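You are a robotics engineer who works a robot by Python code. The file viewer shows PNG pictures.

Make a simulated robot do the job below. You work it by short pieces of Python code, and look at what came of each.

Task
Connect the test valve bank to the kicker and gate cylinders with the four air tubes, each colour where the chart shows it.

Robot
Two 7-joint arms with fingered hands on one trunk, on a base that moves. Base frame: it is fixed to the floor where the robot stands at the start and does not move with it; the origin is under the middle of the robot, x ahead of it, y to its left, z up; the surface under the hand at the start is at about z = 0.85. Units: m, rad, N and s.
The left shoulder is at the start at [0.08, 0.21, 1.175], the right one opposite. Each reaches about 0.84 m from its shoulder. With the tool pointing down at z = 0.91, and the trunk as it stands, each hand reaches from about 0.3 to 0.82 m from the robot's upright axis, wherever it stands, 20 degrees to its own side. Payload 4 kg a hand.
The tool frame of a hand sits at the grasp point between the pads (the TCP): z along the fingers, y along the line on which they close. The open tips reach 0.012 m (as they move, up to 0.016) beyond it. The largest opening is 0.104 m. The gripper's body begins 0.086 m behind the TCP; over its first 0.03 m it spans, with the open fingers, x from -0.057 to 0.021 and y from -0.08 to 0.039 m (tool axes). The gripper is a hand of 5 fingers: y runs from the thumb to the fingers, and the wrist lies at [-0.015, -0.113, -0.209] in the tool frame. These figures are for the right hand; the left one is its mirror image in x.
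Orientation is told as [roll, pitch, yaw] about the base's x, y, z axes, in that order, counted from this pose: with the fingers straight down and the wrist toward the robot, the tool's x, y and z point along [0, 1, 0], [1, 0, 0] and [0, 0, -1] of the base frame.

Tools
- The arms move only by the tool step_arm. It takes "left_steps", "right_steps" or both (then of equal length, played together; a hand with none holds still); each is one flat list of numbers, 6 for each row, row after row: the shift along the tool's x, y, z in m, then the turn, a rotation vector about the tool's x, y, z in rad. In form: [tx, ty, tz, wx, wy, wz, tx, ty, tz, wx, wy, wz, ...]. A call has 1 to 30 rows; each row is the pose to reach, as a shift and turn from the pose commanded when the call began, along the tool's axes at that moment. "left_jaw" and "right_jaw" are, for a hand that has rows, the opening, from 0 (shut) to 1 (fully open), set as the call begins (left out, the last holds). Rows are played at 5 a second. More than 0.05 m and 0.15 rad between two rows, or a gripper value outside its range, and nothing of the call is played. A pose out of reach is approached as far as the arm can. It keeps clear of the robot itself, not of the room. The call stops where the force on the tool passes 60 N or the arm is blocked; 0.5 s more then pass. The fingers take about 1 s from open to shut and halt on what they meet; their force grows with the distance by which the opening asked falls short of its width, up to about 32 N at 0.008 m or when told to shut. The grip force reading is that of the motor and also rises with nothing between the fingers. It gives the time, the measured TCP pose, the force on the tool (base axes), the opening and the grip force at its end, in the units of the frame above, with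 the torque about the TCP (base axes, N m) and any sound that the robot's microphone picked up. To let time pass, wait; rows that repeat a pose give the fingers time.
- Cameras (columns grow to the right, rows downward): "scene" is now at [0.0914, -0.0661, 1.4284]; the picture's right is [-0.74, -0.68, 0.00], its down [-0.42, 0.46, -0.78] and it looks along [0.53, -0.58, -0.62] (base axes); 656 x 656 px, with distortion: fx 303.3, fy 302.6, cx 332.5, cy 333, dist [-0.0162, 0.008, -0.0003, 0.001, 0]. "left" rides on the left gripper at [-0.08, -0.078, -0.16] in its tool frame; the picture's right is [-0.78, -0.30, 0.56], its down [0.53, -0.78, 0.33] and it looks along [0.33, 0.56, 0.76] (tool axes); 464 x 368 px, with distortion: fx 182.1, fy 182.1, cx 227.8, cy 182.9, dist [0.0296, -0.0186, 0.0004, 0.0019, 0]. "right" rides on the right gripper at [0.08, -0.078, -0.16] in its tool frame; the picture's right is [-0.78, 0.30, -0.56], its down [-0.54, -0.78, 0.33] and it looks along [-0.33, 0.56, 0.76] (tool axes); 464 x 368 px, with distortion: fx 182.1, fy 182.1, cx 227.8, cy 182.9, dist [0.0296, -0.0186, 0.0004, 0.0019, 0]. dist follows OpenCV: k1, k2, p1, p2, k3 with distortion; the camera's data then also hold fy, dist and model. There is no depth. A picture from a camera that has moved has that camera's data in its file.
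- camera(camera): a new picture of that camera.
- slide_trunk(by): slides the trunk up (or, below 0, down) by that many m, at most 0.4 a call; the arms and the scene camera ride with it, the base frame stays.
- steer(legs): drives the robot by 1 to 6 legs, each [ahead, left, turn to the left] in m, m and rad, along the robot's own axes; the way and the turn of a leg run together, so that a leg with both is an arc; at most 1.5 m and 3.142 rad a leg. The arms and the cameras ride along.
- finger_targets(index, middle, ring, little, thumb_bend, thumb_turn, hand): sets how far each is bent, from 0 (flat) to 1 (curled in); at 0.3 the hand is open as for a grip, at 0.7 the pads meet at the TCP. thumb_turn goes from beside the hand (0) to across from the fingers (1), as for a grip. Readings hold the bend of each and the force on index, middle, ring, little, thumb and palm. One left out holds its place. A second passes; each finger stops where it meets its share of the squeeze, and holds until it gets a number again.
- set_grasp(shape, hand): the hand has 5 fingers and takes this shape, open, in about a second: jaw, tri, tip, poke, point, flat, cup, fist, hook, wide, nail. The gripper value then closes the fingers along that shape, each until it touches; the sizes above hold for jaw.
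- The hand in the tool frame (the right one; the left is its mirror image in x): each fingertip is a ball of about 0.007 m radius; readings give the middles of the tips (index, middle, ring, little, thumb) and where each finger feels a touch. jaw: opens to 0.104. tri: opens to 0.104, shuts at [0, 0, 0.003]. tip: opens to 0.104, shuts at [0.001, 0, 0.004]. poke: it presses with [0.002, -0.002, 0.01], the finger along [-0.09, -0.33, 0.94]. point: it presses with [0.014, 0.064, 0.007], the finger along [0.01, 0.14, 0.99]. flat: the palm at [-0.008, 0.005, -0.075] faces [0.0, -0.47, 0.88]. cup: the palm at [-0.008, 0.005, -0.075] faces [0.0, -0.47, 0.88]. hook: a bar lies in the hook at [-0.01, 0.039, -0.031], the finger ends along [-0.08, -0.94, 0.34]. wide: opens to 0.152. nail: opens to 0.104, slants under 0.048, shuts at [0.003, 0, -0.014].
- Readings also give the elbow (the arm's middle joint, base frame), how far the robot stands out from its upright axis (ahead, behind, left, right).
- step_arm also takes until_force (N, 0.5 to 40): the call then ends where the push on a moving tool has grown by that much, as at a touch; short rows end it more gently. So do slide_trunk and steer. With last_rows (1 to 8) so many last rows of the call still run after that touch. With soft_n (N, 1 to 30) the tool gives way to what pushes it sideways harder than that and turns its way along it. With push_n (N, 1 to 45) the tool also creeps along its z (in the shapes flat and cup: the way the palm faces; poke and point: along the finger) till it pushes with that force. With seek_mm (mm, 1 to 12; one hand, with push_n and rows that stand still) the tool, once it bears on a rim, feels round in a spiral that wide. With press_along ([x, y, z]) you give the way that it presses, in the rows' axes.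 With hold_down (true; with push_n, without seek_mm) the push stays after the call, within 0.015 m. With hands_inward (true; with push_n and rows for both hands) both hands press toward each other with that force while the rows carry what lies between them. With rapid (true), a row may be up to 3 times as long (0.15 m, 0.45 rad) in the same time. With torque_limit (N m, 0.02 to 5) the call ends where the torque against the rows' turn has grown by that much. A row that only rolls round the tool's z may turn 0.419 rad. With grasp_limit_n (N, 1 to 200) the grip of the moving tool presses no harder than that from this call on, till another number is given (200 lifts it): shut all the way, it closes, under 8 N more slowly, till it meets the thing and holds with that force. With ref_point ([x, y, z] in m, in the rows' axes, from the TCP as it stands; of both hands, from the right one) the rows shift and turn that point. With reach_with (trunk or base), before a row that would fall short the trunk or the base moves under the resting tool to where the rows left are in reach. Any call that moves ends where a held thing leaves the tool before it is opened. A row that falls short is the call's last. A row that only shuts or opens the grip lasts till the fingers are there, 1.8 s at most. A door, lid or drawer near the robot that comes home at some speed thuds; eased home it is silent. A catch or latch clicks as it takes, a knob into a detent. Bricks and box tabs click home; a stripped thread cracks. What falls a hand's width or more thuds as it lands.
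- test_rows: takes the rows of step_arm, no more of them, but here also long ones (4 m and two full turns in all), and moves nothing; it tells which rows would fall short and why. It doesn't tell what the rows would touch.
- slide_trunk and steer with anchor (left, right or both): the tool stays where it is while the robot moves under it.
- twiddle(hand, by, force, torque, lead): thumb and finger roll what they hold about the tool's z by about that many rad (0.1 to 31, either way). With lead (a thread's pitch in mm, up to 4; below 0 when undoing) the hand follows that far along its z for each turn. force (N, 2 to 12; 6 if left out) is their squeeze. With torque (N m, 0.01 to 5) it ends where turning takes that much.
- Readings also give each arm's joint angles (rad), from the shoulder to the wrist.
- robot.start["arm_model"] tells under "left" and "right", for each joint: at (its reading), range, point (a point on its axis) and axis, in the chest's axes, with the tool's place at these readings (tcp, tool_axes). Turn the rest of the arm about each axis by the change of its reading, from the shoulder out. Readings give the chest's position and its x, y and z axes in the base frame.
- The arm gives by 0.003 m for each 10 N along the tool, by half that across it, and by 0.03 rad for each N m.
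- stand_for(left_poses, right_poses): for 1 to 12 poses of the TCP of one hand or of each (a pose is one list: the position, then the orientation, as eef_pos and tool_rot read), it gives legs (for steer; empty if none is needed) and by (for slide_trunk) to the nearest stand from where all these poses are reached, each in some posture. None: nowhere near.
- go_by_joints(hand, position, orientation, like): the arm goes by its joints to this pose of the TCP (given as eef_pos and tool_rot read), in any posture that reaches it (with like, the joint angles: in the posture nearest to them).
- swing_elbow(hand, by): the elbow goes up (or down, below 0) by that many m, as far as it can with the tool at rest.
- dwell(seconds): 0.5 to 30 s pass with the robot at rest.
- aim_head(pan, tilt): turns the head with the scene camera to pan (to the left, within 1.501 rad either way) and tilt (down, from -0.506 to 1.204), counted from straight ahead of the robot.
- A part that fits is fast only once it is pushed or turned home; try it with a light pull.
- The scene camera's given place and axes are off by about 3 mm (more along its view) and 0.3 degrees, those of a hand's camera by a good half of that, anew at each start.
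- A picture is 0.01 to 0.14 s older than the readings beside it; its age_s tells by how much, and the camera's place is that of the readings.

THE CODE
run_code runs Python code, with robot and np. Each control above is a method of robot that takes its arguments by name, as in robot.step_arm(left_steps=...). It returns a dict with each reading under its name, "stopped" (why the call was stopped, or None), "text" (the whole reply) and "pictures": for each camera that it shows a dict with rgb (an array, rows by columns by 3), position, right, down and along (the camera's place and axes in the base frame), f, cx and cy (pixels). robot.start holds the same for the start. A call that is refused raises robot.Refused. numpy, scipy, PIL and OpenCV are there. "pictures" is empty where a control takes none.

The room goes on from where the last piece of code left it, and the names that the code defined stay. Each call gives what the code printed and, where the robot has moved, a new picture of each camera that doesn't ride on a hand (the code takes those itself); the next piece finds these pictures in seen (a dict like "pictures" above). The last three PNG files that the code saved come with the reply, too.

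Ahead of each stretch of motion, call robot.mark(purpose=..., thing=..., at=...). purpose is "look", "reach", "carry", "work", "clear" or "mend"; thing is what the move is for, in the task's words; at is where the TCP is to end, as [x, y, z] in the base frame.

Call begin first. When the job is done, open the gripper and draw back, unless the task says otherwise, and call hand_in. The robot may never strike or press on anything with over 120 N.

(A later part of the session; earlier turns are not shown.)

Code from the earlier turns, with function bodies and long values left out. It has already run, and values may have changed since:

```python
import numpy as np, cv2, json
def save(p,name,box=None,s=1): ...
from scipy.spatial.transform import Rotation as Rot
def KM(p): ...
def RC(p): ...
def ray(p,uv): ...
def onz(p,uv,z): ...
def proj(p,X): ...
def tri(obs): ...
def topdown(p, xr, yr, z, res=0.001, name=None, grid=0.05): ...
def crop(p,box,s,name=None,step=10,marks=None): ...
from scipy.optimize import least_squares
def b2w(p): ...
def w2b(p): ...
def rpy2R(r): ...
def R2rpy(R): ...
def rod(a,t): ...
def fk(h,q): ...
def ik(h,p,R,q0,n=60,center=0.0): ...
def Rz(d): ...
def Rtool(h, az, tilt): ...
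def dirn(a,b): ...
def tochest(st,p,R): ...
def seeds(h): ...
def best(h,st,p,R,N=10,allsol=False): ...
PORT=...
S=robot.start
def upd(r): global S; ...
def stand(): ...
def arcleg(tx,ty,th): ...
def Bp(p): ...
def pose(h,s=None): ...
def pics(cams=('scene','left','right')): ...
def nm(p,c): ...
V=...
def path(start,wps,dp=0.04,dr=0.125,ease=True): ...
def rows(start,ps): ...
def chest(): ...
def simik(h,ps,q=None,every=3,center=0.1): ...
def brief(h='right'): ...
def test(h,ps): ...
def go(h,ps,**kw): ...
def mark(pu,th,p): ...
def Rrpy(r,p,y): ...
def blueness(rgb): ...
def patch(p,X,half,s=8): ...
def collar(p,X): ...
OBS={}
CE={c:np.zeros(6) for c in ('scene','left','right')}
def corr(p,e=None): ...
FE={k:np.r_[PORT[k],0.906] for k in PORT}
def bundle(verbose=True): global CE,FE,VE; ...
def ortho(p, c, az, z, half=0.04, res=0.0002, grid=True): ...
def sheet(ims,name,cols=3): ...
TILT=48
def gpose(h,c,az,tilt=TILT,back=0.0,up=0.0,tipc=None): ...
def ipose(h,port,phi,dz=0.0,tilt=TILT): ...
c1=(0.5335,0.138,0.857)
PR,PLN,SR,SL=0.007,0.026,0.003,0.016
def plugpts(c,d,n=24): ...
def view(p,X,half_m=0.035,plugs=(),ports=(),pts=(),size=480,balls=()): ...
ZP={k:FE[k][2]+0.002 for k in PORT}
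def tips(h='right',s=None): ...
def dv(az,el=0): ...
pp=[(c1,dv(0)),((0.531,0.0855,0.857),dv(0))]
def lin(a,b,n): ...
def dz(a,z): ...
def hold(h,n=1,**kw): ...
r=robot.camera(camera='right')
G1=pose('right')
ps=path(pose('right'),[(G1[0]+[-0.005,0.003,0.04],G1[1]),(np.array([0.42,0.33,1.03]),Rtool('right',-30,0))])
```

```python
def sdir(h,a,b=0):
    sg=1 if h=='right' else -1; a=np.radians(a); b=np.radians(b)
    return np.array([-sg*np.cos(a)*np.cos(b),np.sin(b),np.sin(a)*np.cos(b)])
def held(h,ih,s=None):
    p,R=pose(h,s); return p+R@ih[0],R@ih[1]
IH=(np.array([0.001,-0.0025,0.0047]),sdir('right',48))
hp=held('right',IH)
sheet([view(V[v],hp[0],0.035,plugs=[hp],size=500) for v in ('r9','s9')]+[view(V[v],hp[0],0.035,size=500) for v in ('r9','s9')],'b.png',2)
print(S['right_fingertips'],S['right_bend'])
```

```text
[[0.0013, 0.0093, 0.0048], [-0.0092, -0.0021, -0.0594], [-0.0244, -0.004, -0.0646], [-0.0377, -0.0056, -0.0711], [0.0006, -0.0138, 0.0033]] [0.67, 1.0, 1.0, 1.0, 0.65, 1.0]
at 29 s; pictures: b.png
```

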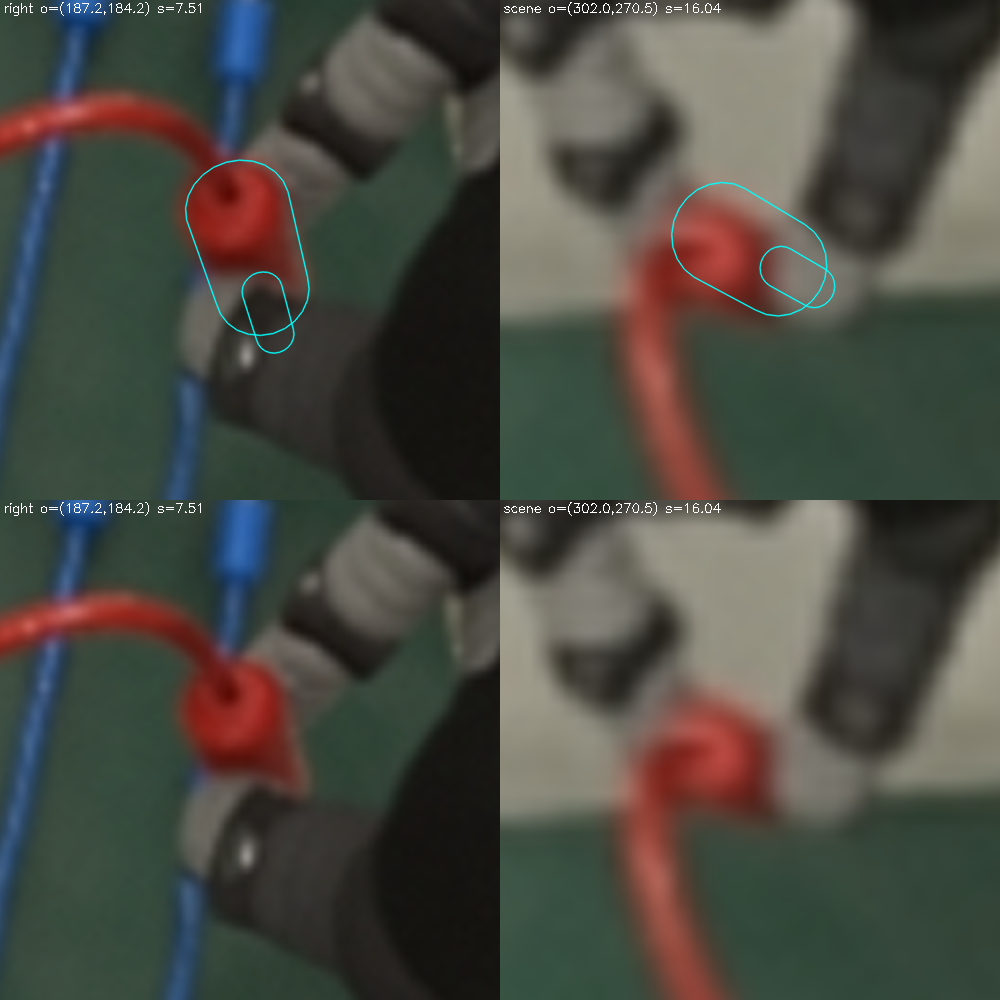

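```python
def align(h,ih,port,phi,gap):
    # tool pose with the held plug upright, stem tip 'gap' above the port's top
    R=Rtool(h,phi+180,-(90-TILT)); d=R@ih[1]; ax=np.cross(d,[0,0,-1.]); n=np.linalg.norm(ax)
    if n>1e-9: R=Rot.from_rotvec(ax/n*np.arcsin(n)).as_matrix()@R
    c=np.r_[FE[port][:2],ZP[port]+gap+SL+PLN/2]
    return c-R@ih[0],R
hv=align('right',IH,'A',115,0.012)
ps=path(pose('right'),[(np.array([0.31,0.55,1.04]),Rtool('right',-55,-33)),dz(hv,0.025),hv])
go('right',ps); print(S.get('right_touch'))
V['s10'],V['l10'],V['r10']=pics()
def look(n,h,ih,port,cams='lrs',half=0.035,size=400,name='b.png'):
    hp=held(h,ih); X=hp[0]+hp[1]*0.018
    sheet([view(V[c+str(n)],X,half,plugs=[hp],ports=[port],size=size) for c in cams]+[view(V[c+str(n)],X,half,size=size) for c in cams],name,len(cams))
look(10,'right',IH,'A'); save(V['r10'],'a.png',s=2); save(V['l10'],'c.png',s=2)
```

```text
right t 32.2 pos [0.2821 0.6069 0.9509] z-axis [-0.282  0.611 -0.74 ] F [-0.1 -0.8 -0.3] T [-0.03  0.01  0.02] w 0.0055 g 8.4 ff [8.7, 0.0, 0.1, 0.0, 8.4, 0.0] q [-0.134, 0.939, -1.033, 1.121, 0.923, -0.754, 0.794] elb [0.1  0.16 1.05]
[[0.0006, 0.0047, 0.0052], None, None, None, [0.0012, -0.0085, 0.0043]]
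at 32 s; pictures: scene, b.png, a.png, c.png
```

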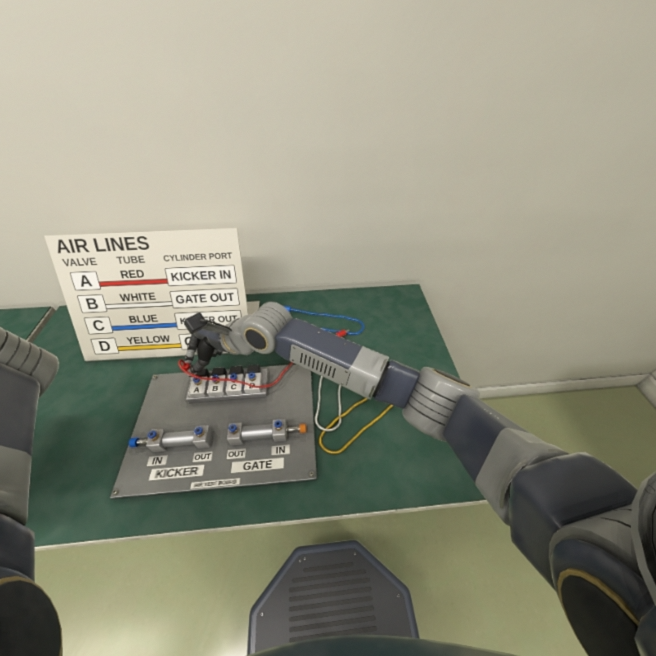

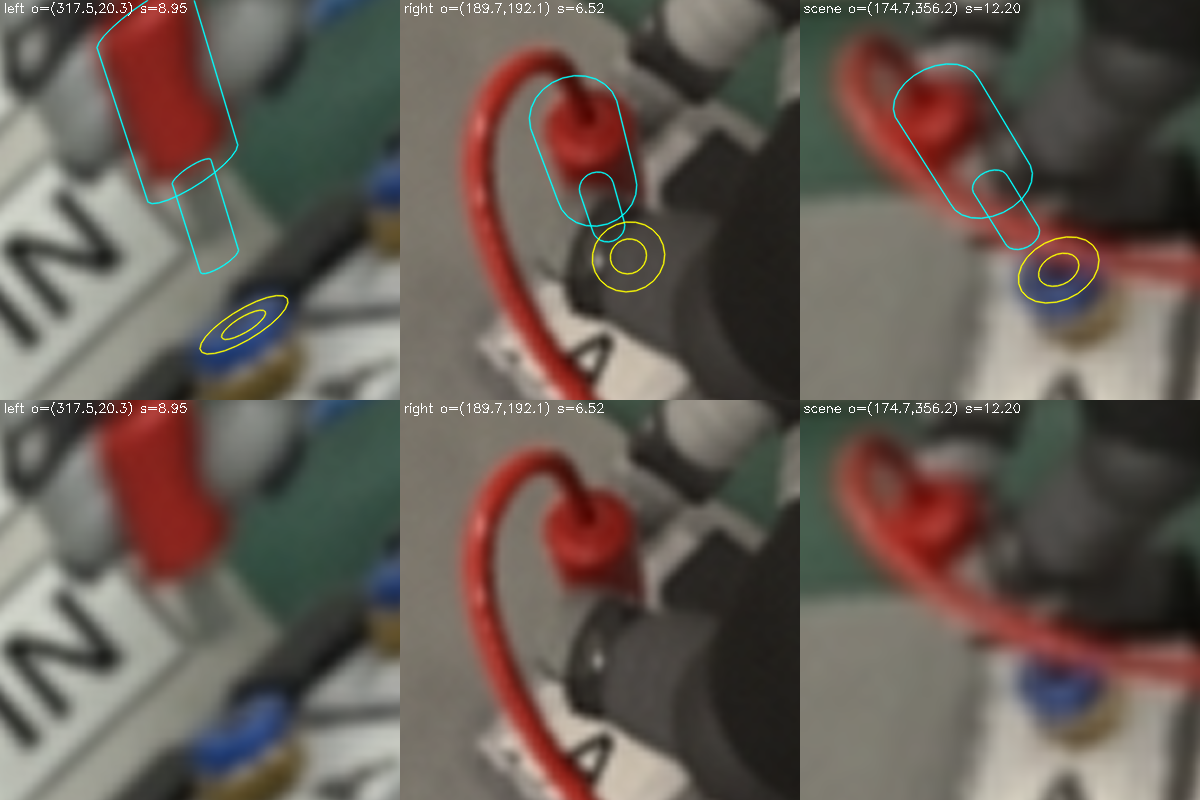

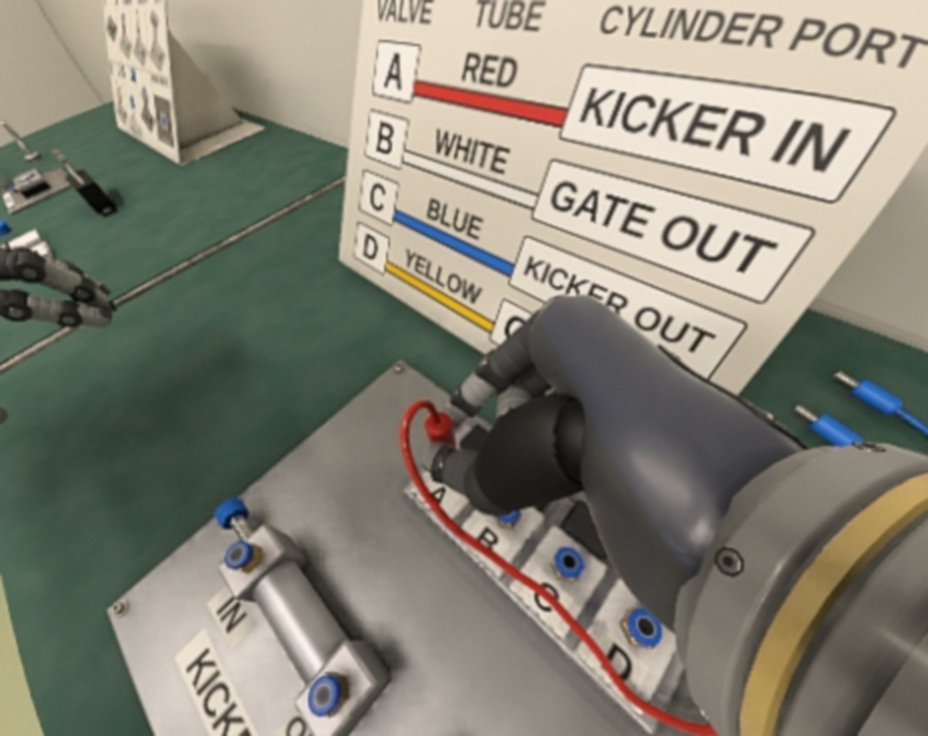

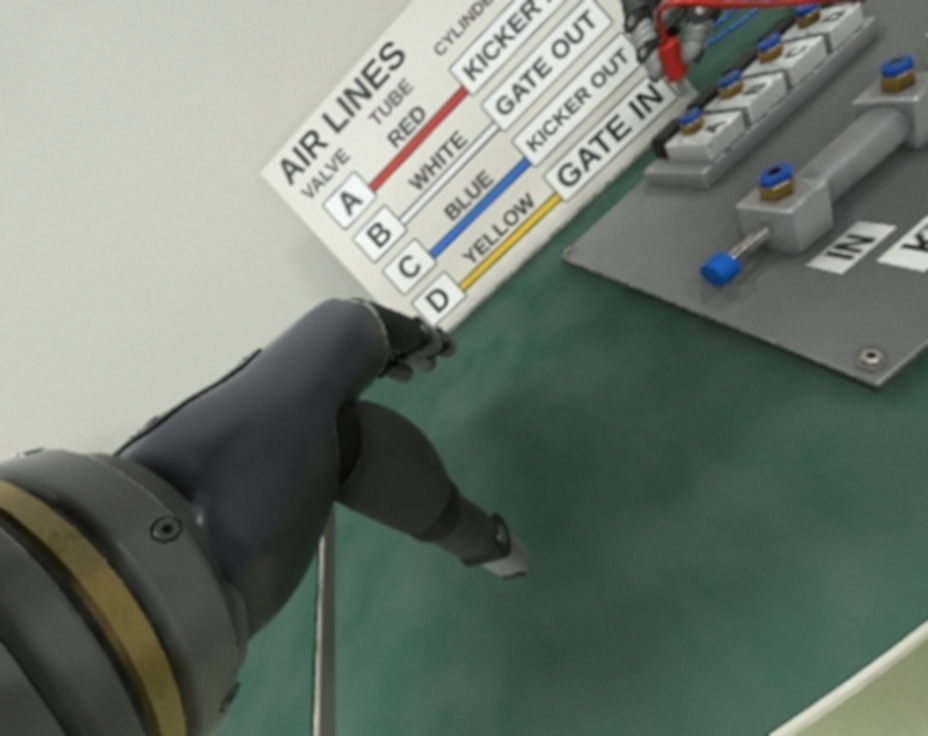

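```python
from scipy.ndimage import map_coordinates, gaussian_filter
def addobs(vs,skip=(),show=True):
    ims=[]
    for vn in vs:
        for k in PORT:
            if (vn,k) in skip: continue
            c=collar(corr(V[vn]),FE[k])
            if c is None: continue
            if np.linalg.norm(c[0]-proj(corr(V[vn]),FE[k])[0])>2.5: continue
            OBS[(vn,k)]=c[0]; cv2.putText(c[1],vn+k,(2,12),0,0.45,(0,255,0),1); ims.append(c[1])
    if show and ims: sheet(ims,'c.png',10)
addobs(['r9','r10','l10','s10','l9','s9'],skip=[('r10','B'),('r10','A'),('l10','D'),('l9','D'),('s10','A'),('s10','B'),('s10','C'),('s10','D'),('r9','KI')])
bundle()
COL={'red':np.array([1,-.5,-.5]),'blue':np.array([-.6,-.4,1.]),'yellow':np.array([.5,.5,-1.]),'white':np.array([.5,.1,.4])}
def outline(p,c,d,n=40,r=None,L=None):
    # 3D silhouette points of the sleeve and their outward image normals
    r=r or PR; L=L or PLN; o=np.array(p['position']); v=o-c; vp=v-d*(v@d); D=np.linalg.norm(vp); a=vp/D; b=np.cross(d,a)
    al=np.arccos(r/D); P=[]
    for sg in (1,-1):
        for t in np.linspace(-0.42,0.42,10): P.append(c+d*t*L+r*(np.cos(al)*a+sg*np.sin(al)*b))
    for e in (1,-1):
        facing=(v@d)*e>L/2
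        th=np.linspace(al,2*np.pi-al,12)[1:-1] if facing else np.linspace(-al,al,12)[1:-1]
        for t in th: P.append(c+d*e*L/2+r*(np.cos(t)*a+np.sin(t)*b))
    return np.array(P)
def edges(p,c,d,col,rng_px,r=None,L=None):
    P=outline(p,c,d,r=r,L=L); uv=proj(p,P); cu=proj(p,c)[0]; N=np.zeros_like(uv)
    for g in range(4):
        s=uv[g*10:g*10+10]; t=np.gradient(s,axis=0); n=np.stack([t[:,1],-t[:,0]],1); n/=np.linalg.norm(n,axis=1)[:,None]+1e-12
        if ((s-cu)*n).sum()<0: n=-n
        N[g*10:g*10+10]=n
    key='sc_'+col
    sc=p['rgb'].astype(float)@COL[col]
    ts=np.arange(-rng_px-0.5,rng_px+0.51,0.1); Q=uv[:,None,:]+ts[None,:,None]*N[:,None,:]
    pr_=map_coordinates(sc,[Q[...,1],Q[...,0]],order=3,mode='nearest'); g=pr_[:,:-10]-pr_[:,10:]
    i=g.argmax(1); gm=g.max(1); ok=(i>0)&(i<g.shape[1]-1)&(gm>0.25*np.percentile(gm,80))&(gm>4)
    H,W=sc.shape; ok&=(uv[:,0]>2)&(uv[:,0]<W-3)&(uv[:,1]>2)&(uv[:,1]<H-3)
    return uv+(ts[i+5])[:,None]*N,N,ok
def fitplug(vs,c,d,col,size=False,prior=(0.004,0.2),flat=None,show=None,masks=None,it=5,extra=None):
    ps_=[corr(V[v]) for v in vs]; c0=np.array(c,float); d0=np.array(d,float)
    a=np.cross(d0,[0.1,0.2,1.]) if abs(d0[2])<0.8 else np.cross(d0,[1.,0,0]); a/=np.linalg.norm(a); b=np.cross(d0,a)
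    def un(x):
        dd=d0+x[3]*a+x[4]*b; return c0+x[:3],dd/np.linalg.norm(dd),PR+x[5],PLN+x[6]
    x=np.zeros(7)
    for k in range(it):
        cc,dd,r,L=un(x); E=[edges(p,cc,dd,col,[3,2.5,2,1.5,1.5,1.5,1.5][k],r,L) for p in ps_]
        if masks:
            for v,e in zip(vs,E):
                if v in masks: e[2][:]&=masks[v](e[0])
        def res(x):
            cc,dd,r,L=un(x); o=[(((proj(p,outline(p,cc,dd,r=r,L=L))-e[0])*e[1]).sum(1)*e[2])/0.35 for p,e in zip(ps_,E)]
            o+=[x[:3]/prior[0],x[3:5]/prior[1],x[5:]/(0.003 if size else 1e-6)]
            if flat is not None: o+=[[(cc[2]-flat)/0.0004,dd[2]/0.02]]
            if extra: o+=[extra(cc,dd)]
            return np.concatenate(o)
        s=least_squares(res,x,loss='cauchy',f_scale=1.5,x_scale=np.r_[[0.001]*3,0.05,0.05,0.001,0.001]); x=s.x
    cc,dd,r,L=un(x)
    if show:
        ims=[]
        for v,p,e in zip(vs,ps_,E):
            pts=[]
            for uv,ok in zip(e[0],e[2]):
                if ok: o,dr=ray(p,uv); pts.append(o+dr*0.2)
            ims.append(view(V[v],cc+dd*0.006,0.028,plugs=[(cc,dd)],pts=pts,size=400))
        sheet(ims,show,min(3,len(ims)))
    return (cc,dd,r,L) if size else (cc,dd)
o=fitplug(['r0','r1','r2','l2','s4','s1'],(0.2305,0.1385,0.8575),dv(-56),'yellow',size=True,show='a.png'); print(o)
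o=fitplug(['r6','r9','l1','l2','s4','r2'],(0.387,0.32,0.8575),dv(-3),'white',size=True,show='b.png'); print(o)
```

```text
scene [ 0.7  1.7  1.2  0.3 -1.2 -1.7] [1.7 1.8 1.7 2.1 2.3 1.7]
left [-0.1  0.6  0.8  2.  -1.1  1.1] [1.1 1.1 1.3 1.4 1.8 1.2]
right [-0.2  2.  -2.3  2.4 -1.2  1.8] [1.3 1.1 1.5 1.8 2.  2. ]
A [0.2798 0.6077 0.9036] [0.6 0.7 1.4]
B [0.2794 0.5676 0.9039] [0.6 0.7 1.4]
C [0.2793 0.5277 0.9039] [0.5 0.7 1.4]
D [0.279  0.4875 0.9037] [0.5 0.7 1.4]
GI [0.1584 0.4272 0.9032] [0.5 0.7 1.4]
GO [0.1588 0.5155 0.9032] [0.6 0.7 1.4]
KI [0.1596 0.6696 0.9033] [0.7 0.8 1.4]
KO [0.1592 0.5814 0.9031] [0.6 0.7 1.4]
l0 rms 0.05 [ 0.1  0.1 -0.   0.1 -0.4 -0.5]
l1 rms 0.10 [ 0.1  0.   0.   0.1 -0.1 -0. ]
l10 rms 0.14 [ 0.1  0.1  0.1 -0.1 -0.1 -0.5]
l2 rms 0.08 [ 0.1  0.  -0.1  0.5 -0.4  0.1]
l3 rms 0.12 [-0.1  0.   0.2 -0.2  0.6  0.1]
l4 rms 0.10 [-0.2 -0.3 -0.2 -0.3  0.5  1.6]
l9 rms 0.05 [ 0.   0.1 -0.   0.2 -0.2 -0.4]
r0 rms 0.17 [ 0.2 -0.  -0.  -0.4 -0.9 -0.5]
r1 rms 0.08 [-0.1  0.1  0.1  1.1  0.3  0.8]
r9 rms 0.12 [-0.1 -0.  -0.1 -0.2  0.4  0. ]
s0 rms 0.12 [-0.  -0.  -0.  -0.4 -0.   0.1]
s1 rms 0.11 [-0.   0.   0.   0.2  0.2  0. ]
s10 rms 0.07 [-0.   0.   0.   0.  -0.1 -0.2]
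s2 rms 0.10 [ 0.   0.   0.   0.1 -0.1  0. ]
s4 rms 0.07 [-0.   0.  -0.   0.1  0.1 -0. ]
s9 rms 0.08 [ 0.   0.   0.   0.  -0.2 -0.1]
(array([0.23039716, 0.1395767 , 0.85799312]), array([ 0.5602481 , -0.82831204,  0.00460707]), np.float64(0.006673406656282577), np.float64(0.02386740730772684))
(array([0.38960258, 0.31995221, 0.85815786]), array([ 0.99828415, -0.04510636, -0.03733863]), np.float64(0.007194631845720372), np.float64(0.023270751541394255))
at 32 s; pictures: c.png, a.png, b.png
```

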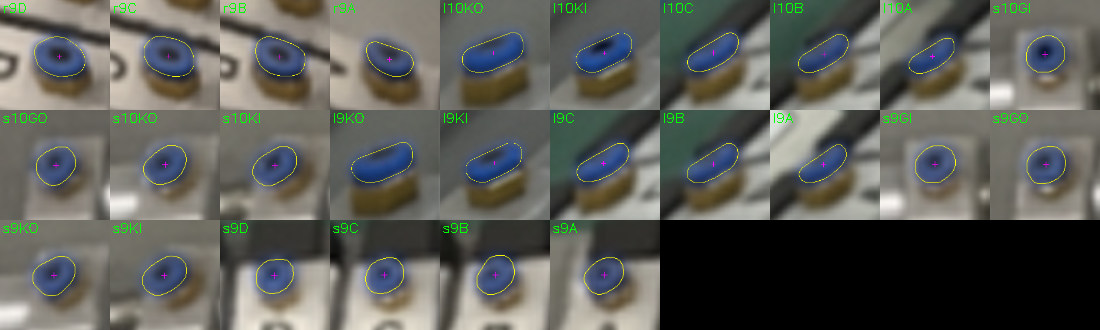

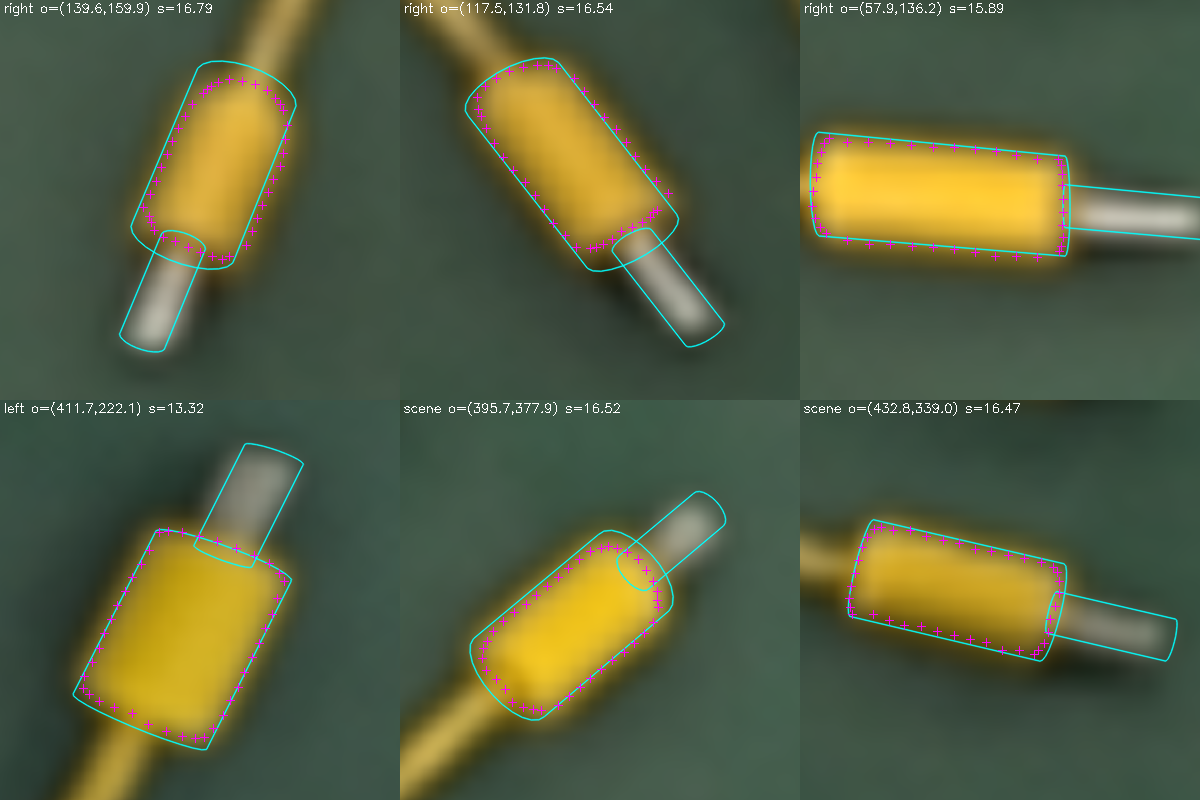

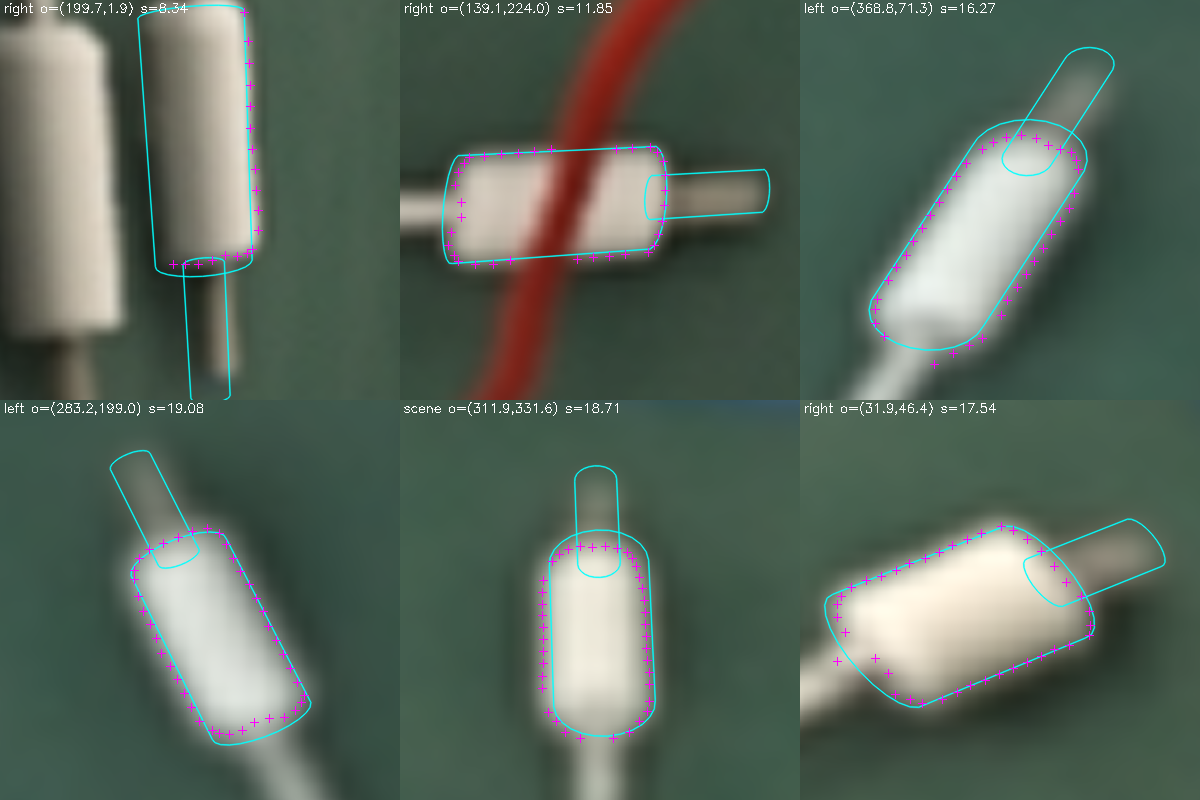

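```python
PLN=0.0245; SL=0.0155; ZT=0.858
for k in ['C','D','KI','KO']:
    c=collar(corr(V['r10']),FE[k]); print(k,c[0]-proj(corr(V['r10']),FE[k])[0])
def caminfo(p):
    h=p['cam']; t,R=pose(h,p['S']); print((R.T@(p['position']-t)).round(4),(R.T@p['along']).round(3),(R.T@p['right']).round(3),p['age_s'])
for v in ['r5','r6','r7','r8','r9','r10','l9','l10']: caminfo(V[v])
V['s11'],V['l11'],V['r11']=pics()
caminfo(V['r11'])
for k in ['C','D','KI','KO']:
    c=collar(corr(V['r11']),FE[k]); print(k,c[0]-proj(corr(V['r11']),FE[k])[0])
look(11,'right',IH,'A')
```

```text
C [3.35989521 2.31069925]
D [3.98454405 2.92308013]
KI [1.7500004  1.78137979]
KO [2.32563526 3.1743345 ]
[ 0.0788 -0.0772 -0.1596] [-0.333  0.555  0.762] [-0.776  0.298 -0.556] 0.033
[ 0.0794 -0.0774 -0.1602] [-0.334  0.556  0.761] [-0.776  0.297 -0.557] 0.035
[ 0.0817 -0.0774 -0.1599] [-0.334  0.555  0.762] [-0.775  0.298 -0.557] 0.027
[ 0.0798 -0.0778 -0.1592] [-0.336  0.556  0.76 ] [-0.776  0.295 -0.558] 0.037
[ 0.0799 -0.0772 -0.1577] [-0.334  0.559  0.759] [-0.775  0.295 -0.558] 0.049
[ 0.0783 -0.0784 -0.1607] [-0.336  0.556  0.76 ] [-0.775  0.295 -0.559] 0.024
[-0.0798 -0.0778 -0.1602] [0.336 0.556 0.76 ] [-0.776 -0.293  0.558] 0.029
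[-0.0799 -0.0777 -0.1603] [0.336 0.556 0.76 ] [-0.776 -0.293  0.558] 0.037
[ 0.0783 -0.0784 -0.1607] [-0.336  0.556  0.76 ] [-0.775  0.295 -0.559] 0.024
C [3.35066447 2.3177872 ]
D [3.97751735 2.92918764]
KI [1.76816213 1.83158462]
KO [2.33733493 3.16551025]
at 32 s; pictures: b.png
```

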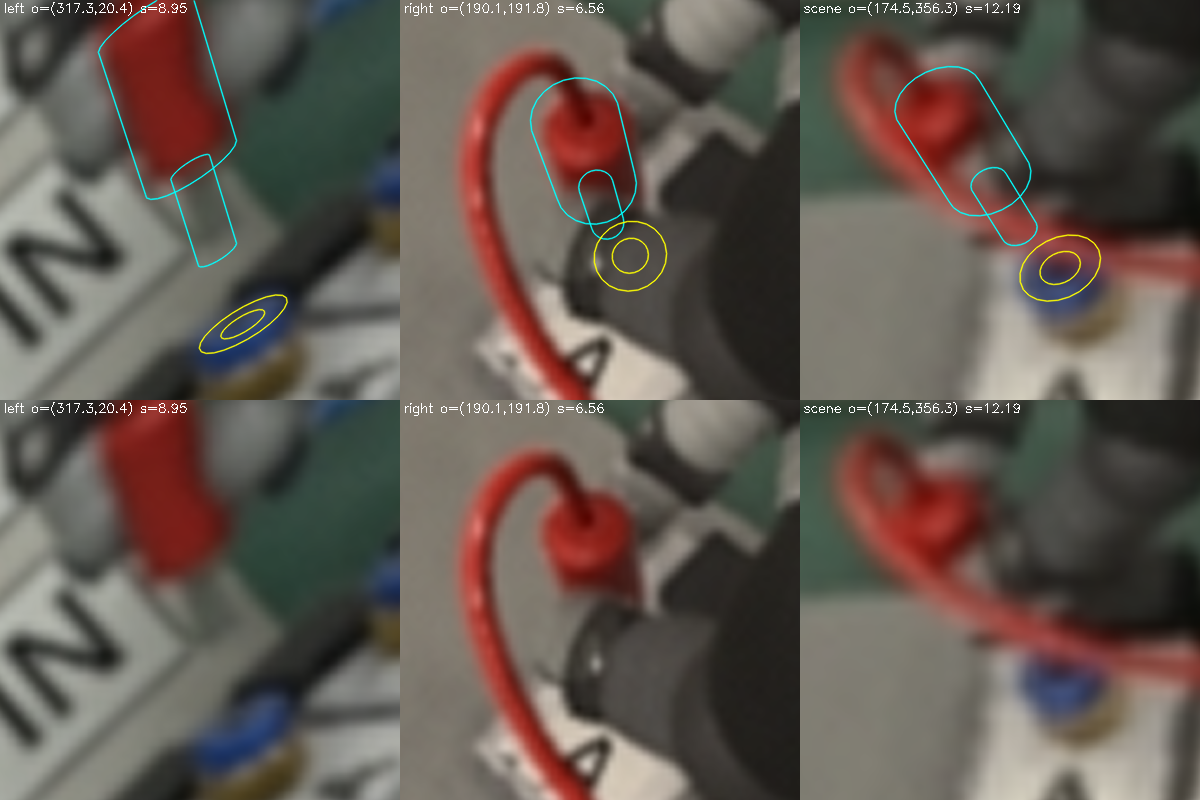

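```python
def corr(p,e=None):
    e=CE[p['cam']]+p.get('ve',0) if e is None else e
    R=RC(p); q=dict(p); q['position']=np.array(p['position'])+R.T@e[:3]
    R2=Rot.from_rotvec(e[3:]).as_matrix()@R; q['right'],q['down'],q['along']=R2; return q
VS={'scene':np.r_[[0.0005]*3,[0.001]*3],'left':np.r_[[0.0012]*3,[0.003]*3],'right':np.r_[[0.0012]*3,[0.003]*3]}
def bundle(verbose=True):
    global CE,FE,VE
    names=sorted({k for _,k in OBS}); views=sorted({v for v,_ in OBS}); cams=list(CE)
    byv={v:[k for (vv,k) in OBS if vv==v] for v in views}
    def un(x):
        return {c:x[6*i:6*i+6] for i,c in enumerate(cams)},{v:x[18+6*i:24+6*i] for i,v in enumerate(views)},{k:x[18+6*len(views)+3*i:21+6*len(views)+3*i] for i,k in enumerate(names)}
    def res(x,det=False):
        ce,ve,fe=un(x); r=[];D={}
        for v in views:
            p=corr(V[v],ce[V[v]['cam']]+ve[v]); d=proj(p,[fe[k] for k in byv[v]])-np.array([OBS[(v,k)] for k in byv[v]])
            D[v]=d; r.append(d.ravel()/0.2); r.append(ve[v]/VS[V[v]['cam']])
        for c in cams: r.append(ce[c]/(np.r_[0.003,0.003,0.004,[0.005]*3]*(1 if c=='scene' else 0.6)))
        z=np.array([fe[k][2] for k in PORT]); r.append((z[:4]-z[:4].mean())/0.0002); r.append((z[4:]-z[4:].mean())/0.0002)
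        return D if det else np.concatenate(r)
    x0=np.r_[np.concatenate([CE[c] for c in cams]),np.zeros(6*len(views)),np.concatenate([FE[k] for k in names])]
    s=least_squares(res,x0,loss='soft_l1',f_scale=2,x_scale=0.001)
    CE,VE,fe=un(s.x); FE.update(fe); cov=np.linalg.inv(s.jac.T@s.jac); sd=un(np.sqrt(np.diag(cov)))
    for v in views: V[v]['ve']=VE[v]
    if verbose:
        for c in cams: print(c,(CE[c]*1000).round(1),(sd[0][c]*1000).round(1))
        for k in names: print(k,FE[k].round(4),(sd[2][k]*1000).round(1))
        for v,d in res(s.x,True).items(): print(v,'rms %.2f'%np.sqrt((d**2).mean()),(VE[v]*1000).round(1))
for k in ['C','D','KI','KO']: OBS[('r10',k)]=collar(corr(V['r10']),FE[k])[0]
bundle()
ZP={k:FE[k][2]+0.002 for k in PORT}
hp=held('right',IH)
f=fitplug(['l10','r10','s10'],hp[0],hp[1],'red',show='a.png'); print(f,f[0]+f[1]*(PLN/2+SL),FE['A'],hp)
t,R=pose('right'); print(R.T@(f[0]-t),R.T@f[1],IH)
```

```text
scene [ 0.9  1.8  2.1  0.  -1.1 -2.2] [1.7 1.6 1.6 1.9 2.2 1.7]
left [ 0.2  0.   1.   1.7 -1.   0.6] [1.2 1.2 1.3 1.8 1.9 1.7]
right [-1.   1.7 -0.9  1.3 -0.   0.2] [1.1 1.1 1.3 2.  2.1 2. ]
A [0.2799 0.6071 0.9037] [0.8 0.9 1.4]
B [0.2795 0.567  0.9041] [0.8 0.8 1.4]
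C [0.2794 0.5272 0.9041] [0.7 0.8 1.4]
D [0.2791 0.4871 0.9039] [0.7 0.8 1.4]
GI [0.1586 0.4268 0.9035] [0.7 0.8 1.4]
GO [0.159  0.515  0.9035] [0.8 0.9 1.4]
KI [0.16   0.669  0.9035] [0.9 1.  1.4]
KO [0.1595 0.5809 0.9033] [0.8 0.9 1.4]
l0 rms 0.03 [ 0.1  0.2  0.   0.  -0.4 -1. ]
l1 rms 0.10 [0.3 0.1 0.4 0.6 0.1 0.2]
l10 rms 0.12 [ 0.1 -0.2  0.3 -0.5  0.1 -0.8]
l2 rms 0.07 [ 0.2  0.1 -0.3  1.1 -0.6 -0.1]
l3 rms 0.09 [-0.1  0.4  0.4 -0.5 -0.   0.9]
l4 rms 0.04 [-0.4 -0.6 -0.6  0.8  0.3  2.3]
l9 rms 0.03 [-0.2  0.1 -0.   0.1 -0.4 -0.6]
r0 rms 0.17 [ 0.7  0.2 -0.3  0.1 -1.9 -1.3]
r1 rms 0.06 [-0.2  0.3  0.3  1.7  0.   0.8]
r10 rms 0.04 [-1.  -0.5  0.2 -0.5  1.7  0.8]
r9 rms 0.12 [ 0.   0.7 -0.3  0.   0.2 -0.1]
s0 rms 0.12 [-0.  -0.1 -0.  -0.3  0.1  0.2]
s1 rms 0.11 [ 0.  -0.   0.   0.1  0.   0. ]
s10 rms 0.08 [-0.   0.   0.   0.  -0.1 -0.2]
s2 rms 0.09 [ 0.   0.   0.   0.1 -0.   0. ]
s4 rms 0.07 [-0.   0.  -0.   0.   0.1  0. ]
s9 rms 0.08 [ 0.   0.   0.   0.  -0.2 -0.1]
(array([0.27673739, 0.60900778, 0.95039531]), array([ 0.01725716,  0.11340895, -0.99339851])) [0.27721627 0.61215488 0.9228285 ] [0.27993152 0.6071274  0.90374744] (array([0.27818673, 0.60942664, 0.94809068]), array([-2.77018579e-04,  5.34243037e-03, -9.99985691e-01]))
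[ 0.00272338 -0.00398627  0.00314812] [-0.59774282  0.06145168  0.79932922] (array([ 0.001 , -0.0025,  0.0047]), array([-0.66913061,  0.        ,  0.74314483]))
at 32 s; pictures: a.png
```

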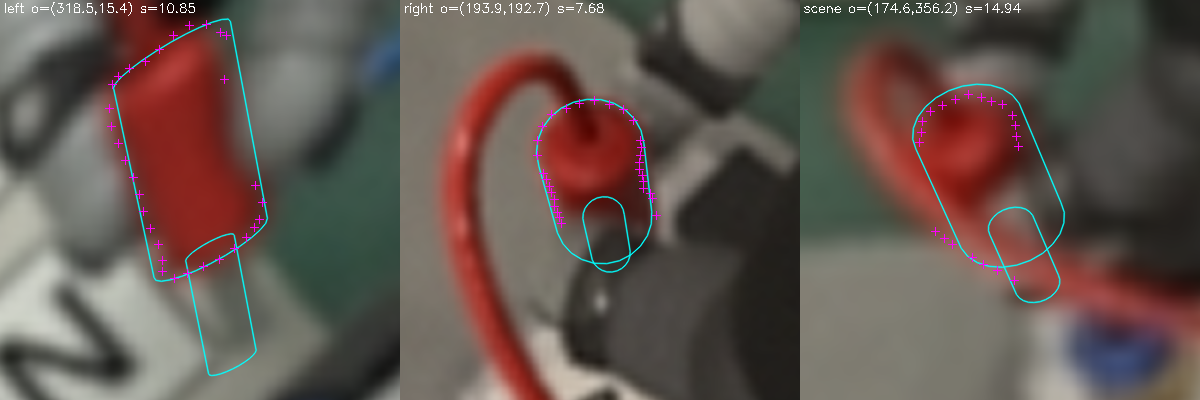

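```python
def avg(n,c,k=4):
    p=V[c+str(n)]; cam=p['cam']
    a=[p['rgb'].astype(float)]+[robot.camera(camera=cam)['pictures'][cam]['rgb'].astype(float) for _ in range(k)]
    p['rgb']=np.clip(np.mean(a,0)+0.5,0,255).astype(np.uint8)
for c in 'lrs': avg(10,c)
def sharp(p,g=0.75,amt=1.2,sig=1.0):
    q=dict(p); a=p['rgb'].astype(np.float32); a=a+amt*(a-cv2.GaussianBlur(a,(0,0),sig)); q['rgb']=(255*(np.clip(a,0,255)/255)**g).astype(np.uint8); return q
crop(sharp(V['l10']),(315,5,360,70),14,'a.png',step=5)
crop(sharp(V['r10']),(198,192,243,242),16,'b.png',step=5)
crop(sharp(V['s10']),(172,353,212,393),18,'c.png',step=5)
```

```text
at 32 s; pictures: a.png, b.png, c.png
```

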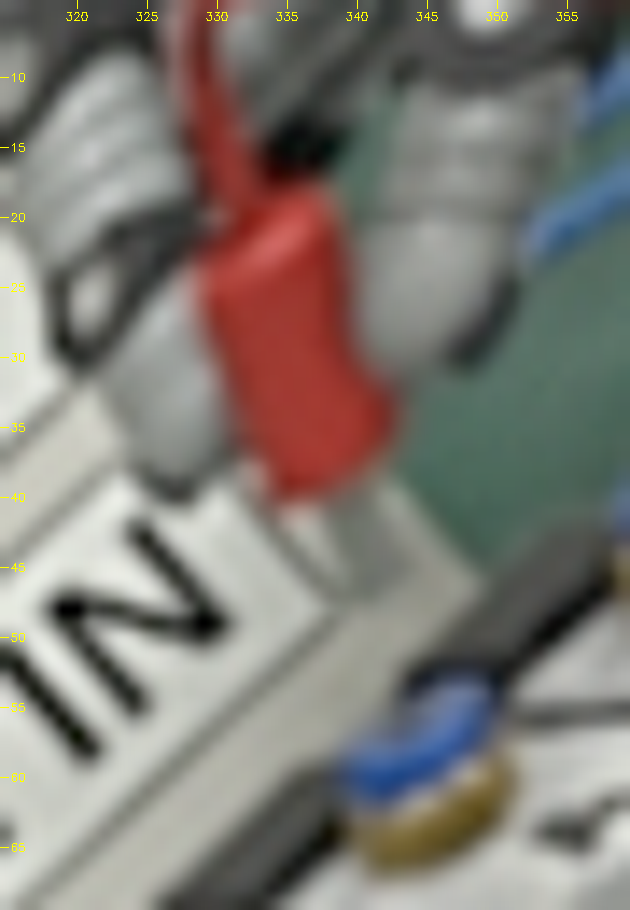

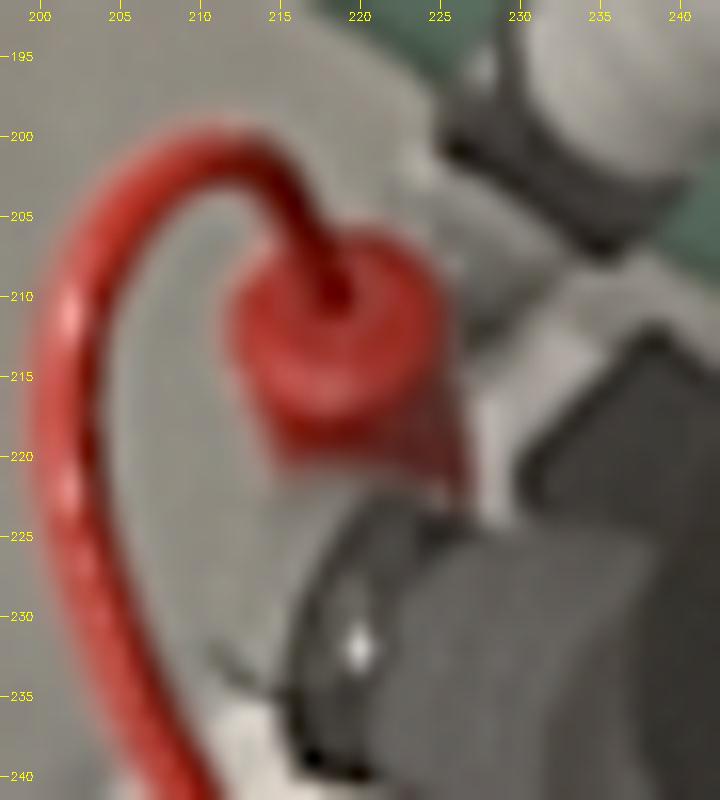

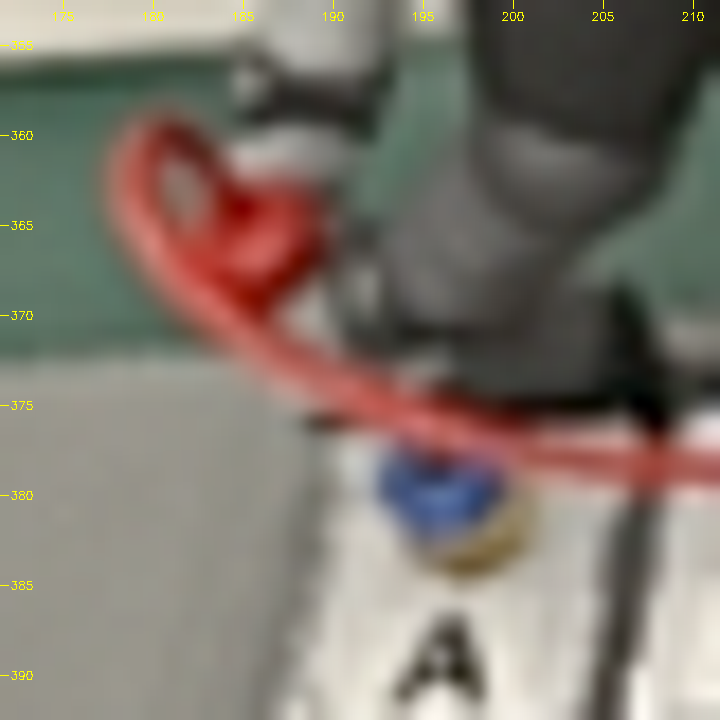

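```python
def fitpts(pts,c,d,lines=(),pa=0.1):
    # pts: (view, t along axis from the sleeve's middle, uv); lines: (view, uv) lying somewhere on the axis
    c0=np.array(c);d0=np.array(d); a=np.cross(d0,[1.,0,0]) if abs(d0[2])>0.8 else np.cross(d0,[0,0,1.]); a/=np.linalg.norm(a); b=np.cross(d0,a)
    def un(x):
        dd=d0+x[3]*a+x[4]*b; return c0+x[:3],dd/np.linalg.norm(dd)
    def res(x):
        cc,dd=un(x); o=[(proj(corr(V[v]),cc+dd*t)[0]-uv)/0.4 for v,t,uv in pts]
        for v,uv in lines:
            q=proj(corr(V[v]),[cc-dd*0.012,cc+dd*0.02]); e=(q[1]-q[0])/np.linalg.norm(q[1]-q[0]); w=np.array(uv)-q[0]; o.append([(e[0]*w[1]-e[1]*w[0])/0.4])
        return np.concatenate(o+[x[:3]/0.005,x[3:5]/pa])
    s=least_squares(res,np.zeros(5),x_scale=[.001]*3+[.05]*2); print('res',(s.fun*0.4).round(1)[:-5]); return un(s.x)
TT=-PLN/2+0.001; TB=PLN/2; TS=PLN/2+SL
f=fitpts([('r10',TT,(218.5,211.8)),('l10',TT,(333.3,21.3)),('s10',TT,(186,365.5)),('l10',TS-0.001,(341.3,46.2)),('l10',TB,(338.2,37.3))],*hp,lines=[('r10',(221,220.5))])
print(f,'tip',f[0]+f[1]*TS,FE['A'])
t,R=pose('right'); IH2=(R.T@(f[0]-t),R.T@f[1]); print(IH2)
look(10,'right',IH2,'A')
```

```text
res [-0.1 -0.2  0.5  0.1 -0.4 -0.8 -0.   0.3  0.4 -0.   0.2]
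(array([0.27700114, 0.60854729, 0.95058677]), array([ 0.0121647 ,  0.01397203, -0.99982839])) tip [0.27733871 0.60893502 0.92284153] [0.27993152 0.6071274  0.90374744]
(array([ 0.00246095, -0.00394073,  0.0026508 ]), array([-0.66713365,  0.01491983,  0.74478862]))
at 32 s; pictures: b.png
```

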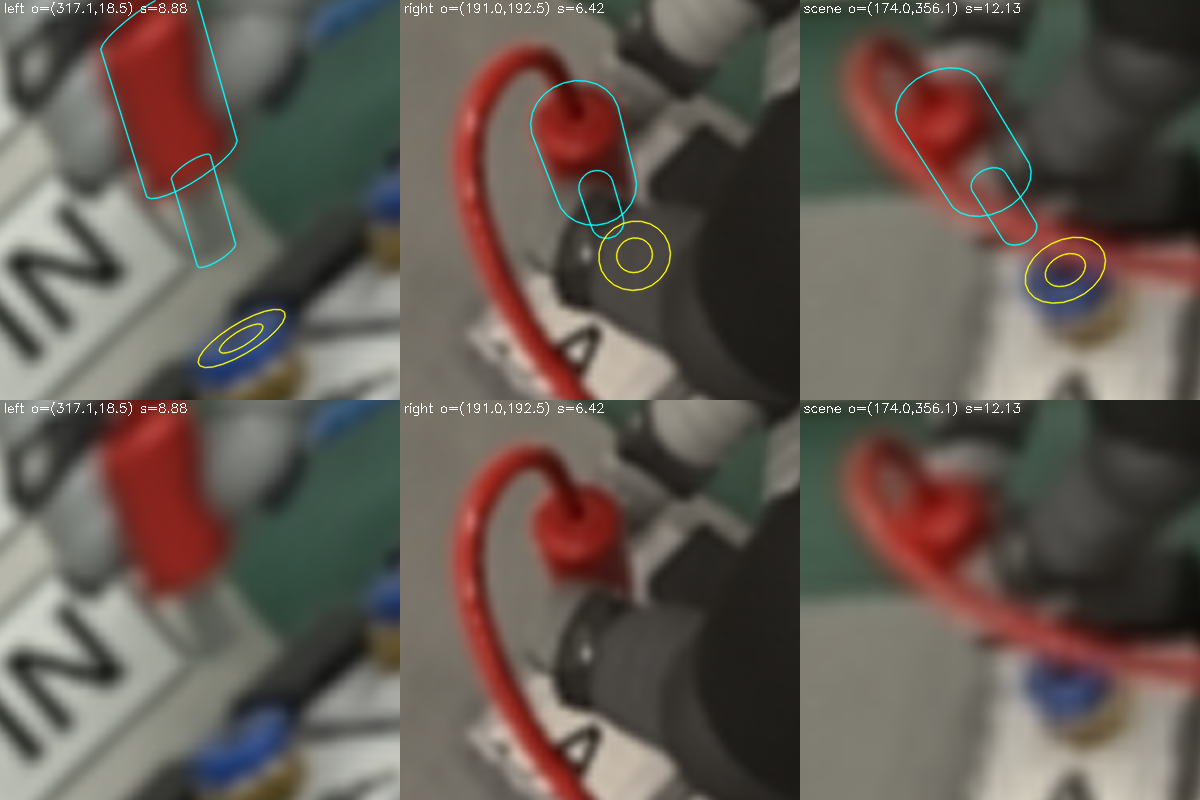

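```python
def shift(h,d,n=2,**kw):
    a=pose(h); return go(h,lin(a,(a[0]+np.array(d),a[1]),n),**kw)
def reg(vn,keys,extra={}):
    # register one picture on the collars named
    p=V[vn]; p['ve']=np.zeros(6); o={}
    for rep in range(2):
        for k in keys:
            c=collar(corr(p),FE[k])
            if c is not None: o[k]=c[0]
        o.update(extra)
        if not o: return
        def res(x): return np.r_[((proj(corr(p,CE[p['cam']]+x),[FE[k] for k in o])-np.array(list(o.values())))/0.2).ravel(),x/VS[p['cam']]]
        s=least_squares(res,np.zeros(6),loss='soft_l1',f_scale=1.5,x_scale=0.001); p['ve']=s.x
    print(vn,list(o),(s.fun[:-6]*0.2).round(1),(s.x*1000).round(1))
def snap(n,cams='slr',k=3):
    for c in cams:
        V[c+str(n)],=pics(({'s':'scene','l':'left','r':'right'}[c],))
        if k: avg(n,c,k)
shift('right',(0.0026,-0.0018,-0.0145),3)
snap(12); reg('l12',['B','C','KI','KO']); reg('r12',['C','D','KI','KO']); reg('s12',['GI','GO','KI','KO'])
hp=held('right',IH2); print(hp,hp[0]+hp[1]*TS)
look(12,'right',IH2,'A',half=0.03); crop(sharp(V['l12']),(318,12,363,72),14,'a.png',step=5); save(V['r12'],'c.png',s=2)
```

```text
right t 33.2 pos [0.2833 0.6035 0.936 ] z-axis [-0.282  0.611 -0.74 ] F [ 0.4 -0.3 -0.9] T [-0.01 -0.03  0.  ] w 0.0055 g 8.8 ff [8.7, 0.0, 0.0, 0.1, 8.4, 0.0] q [-0.14, 0.918, -1.031, 1.086, 0.935, -0.721, 0.754] elb [0.1  0.16 1.04]
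l12 ['B', 'C', 'KI', 'KO'] [-0.1 -0.1  0.   0.1  0.   0.   0.   0. ] [-0.1  0.2 -0.3 -0.   0.4 -0. ]
r12 ['C', 'D', 'KI', 'KO'] [-0.2  0.3  0.2 -0.3  0.   0.1 -0.  -0. ] [-0.3 -0.5  0.   0.4  1.5  3.1]
s12 ['GI', 'GO', 'KI', 'KO'] [ 0.   0.1 -0.  -0.1  0.  -0.1 -0.1  0.1] [-0.   0.   0.   0.1 -0.1 -0.3]
(array([0.27822959, 0.60515747, 0.93568677]), array([ 0.0121647 ,  0.01397203, -0.99982839])) [0.27856716 0.60554519 0.90794153]
at 33 s; pictures: scene, b.png, a.png, c.png
```

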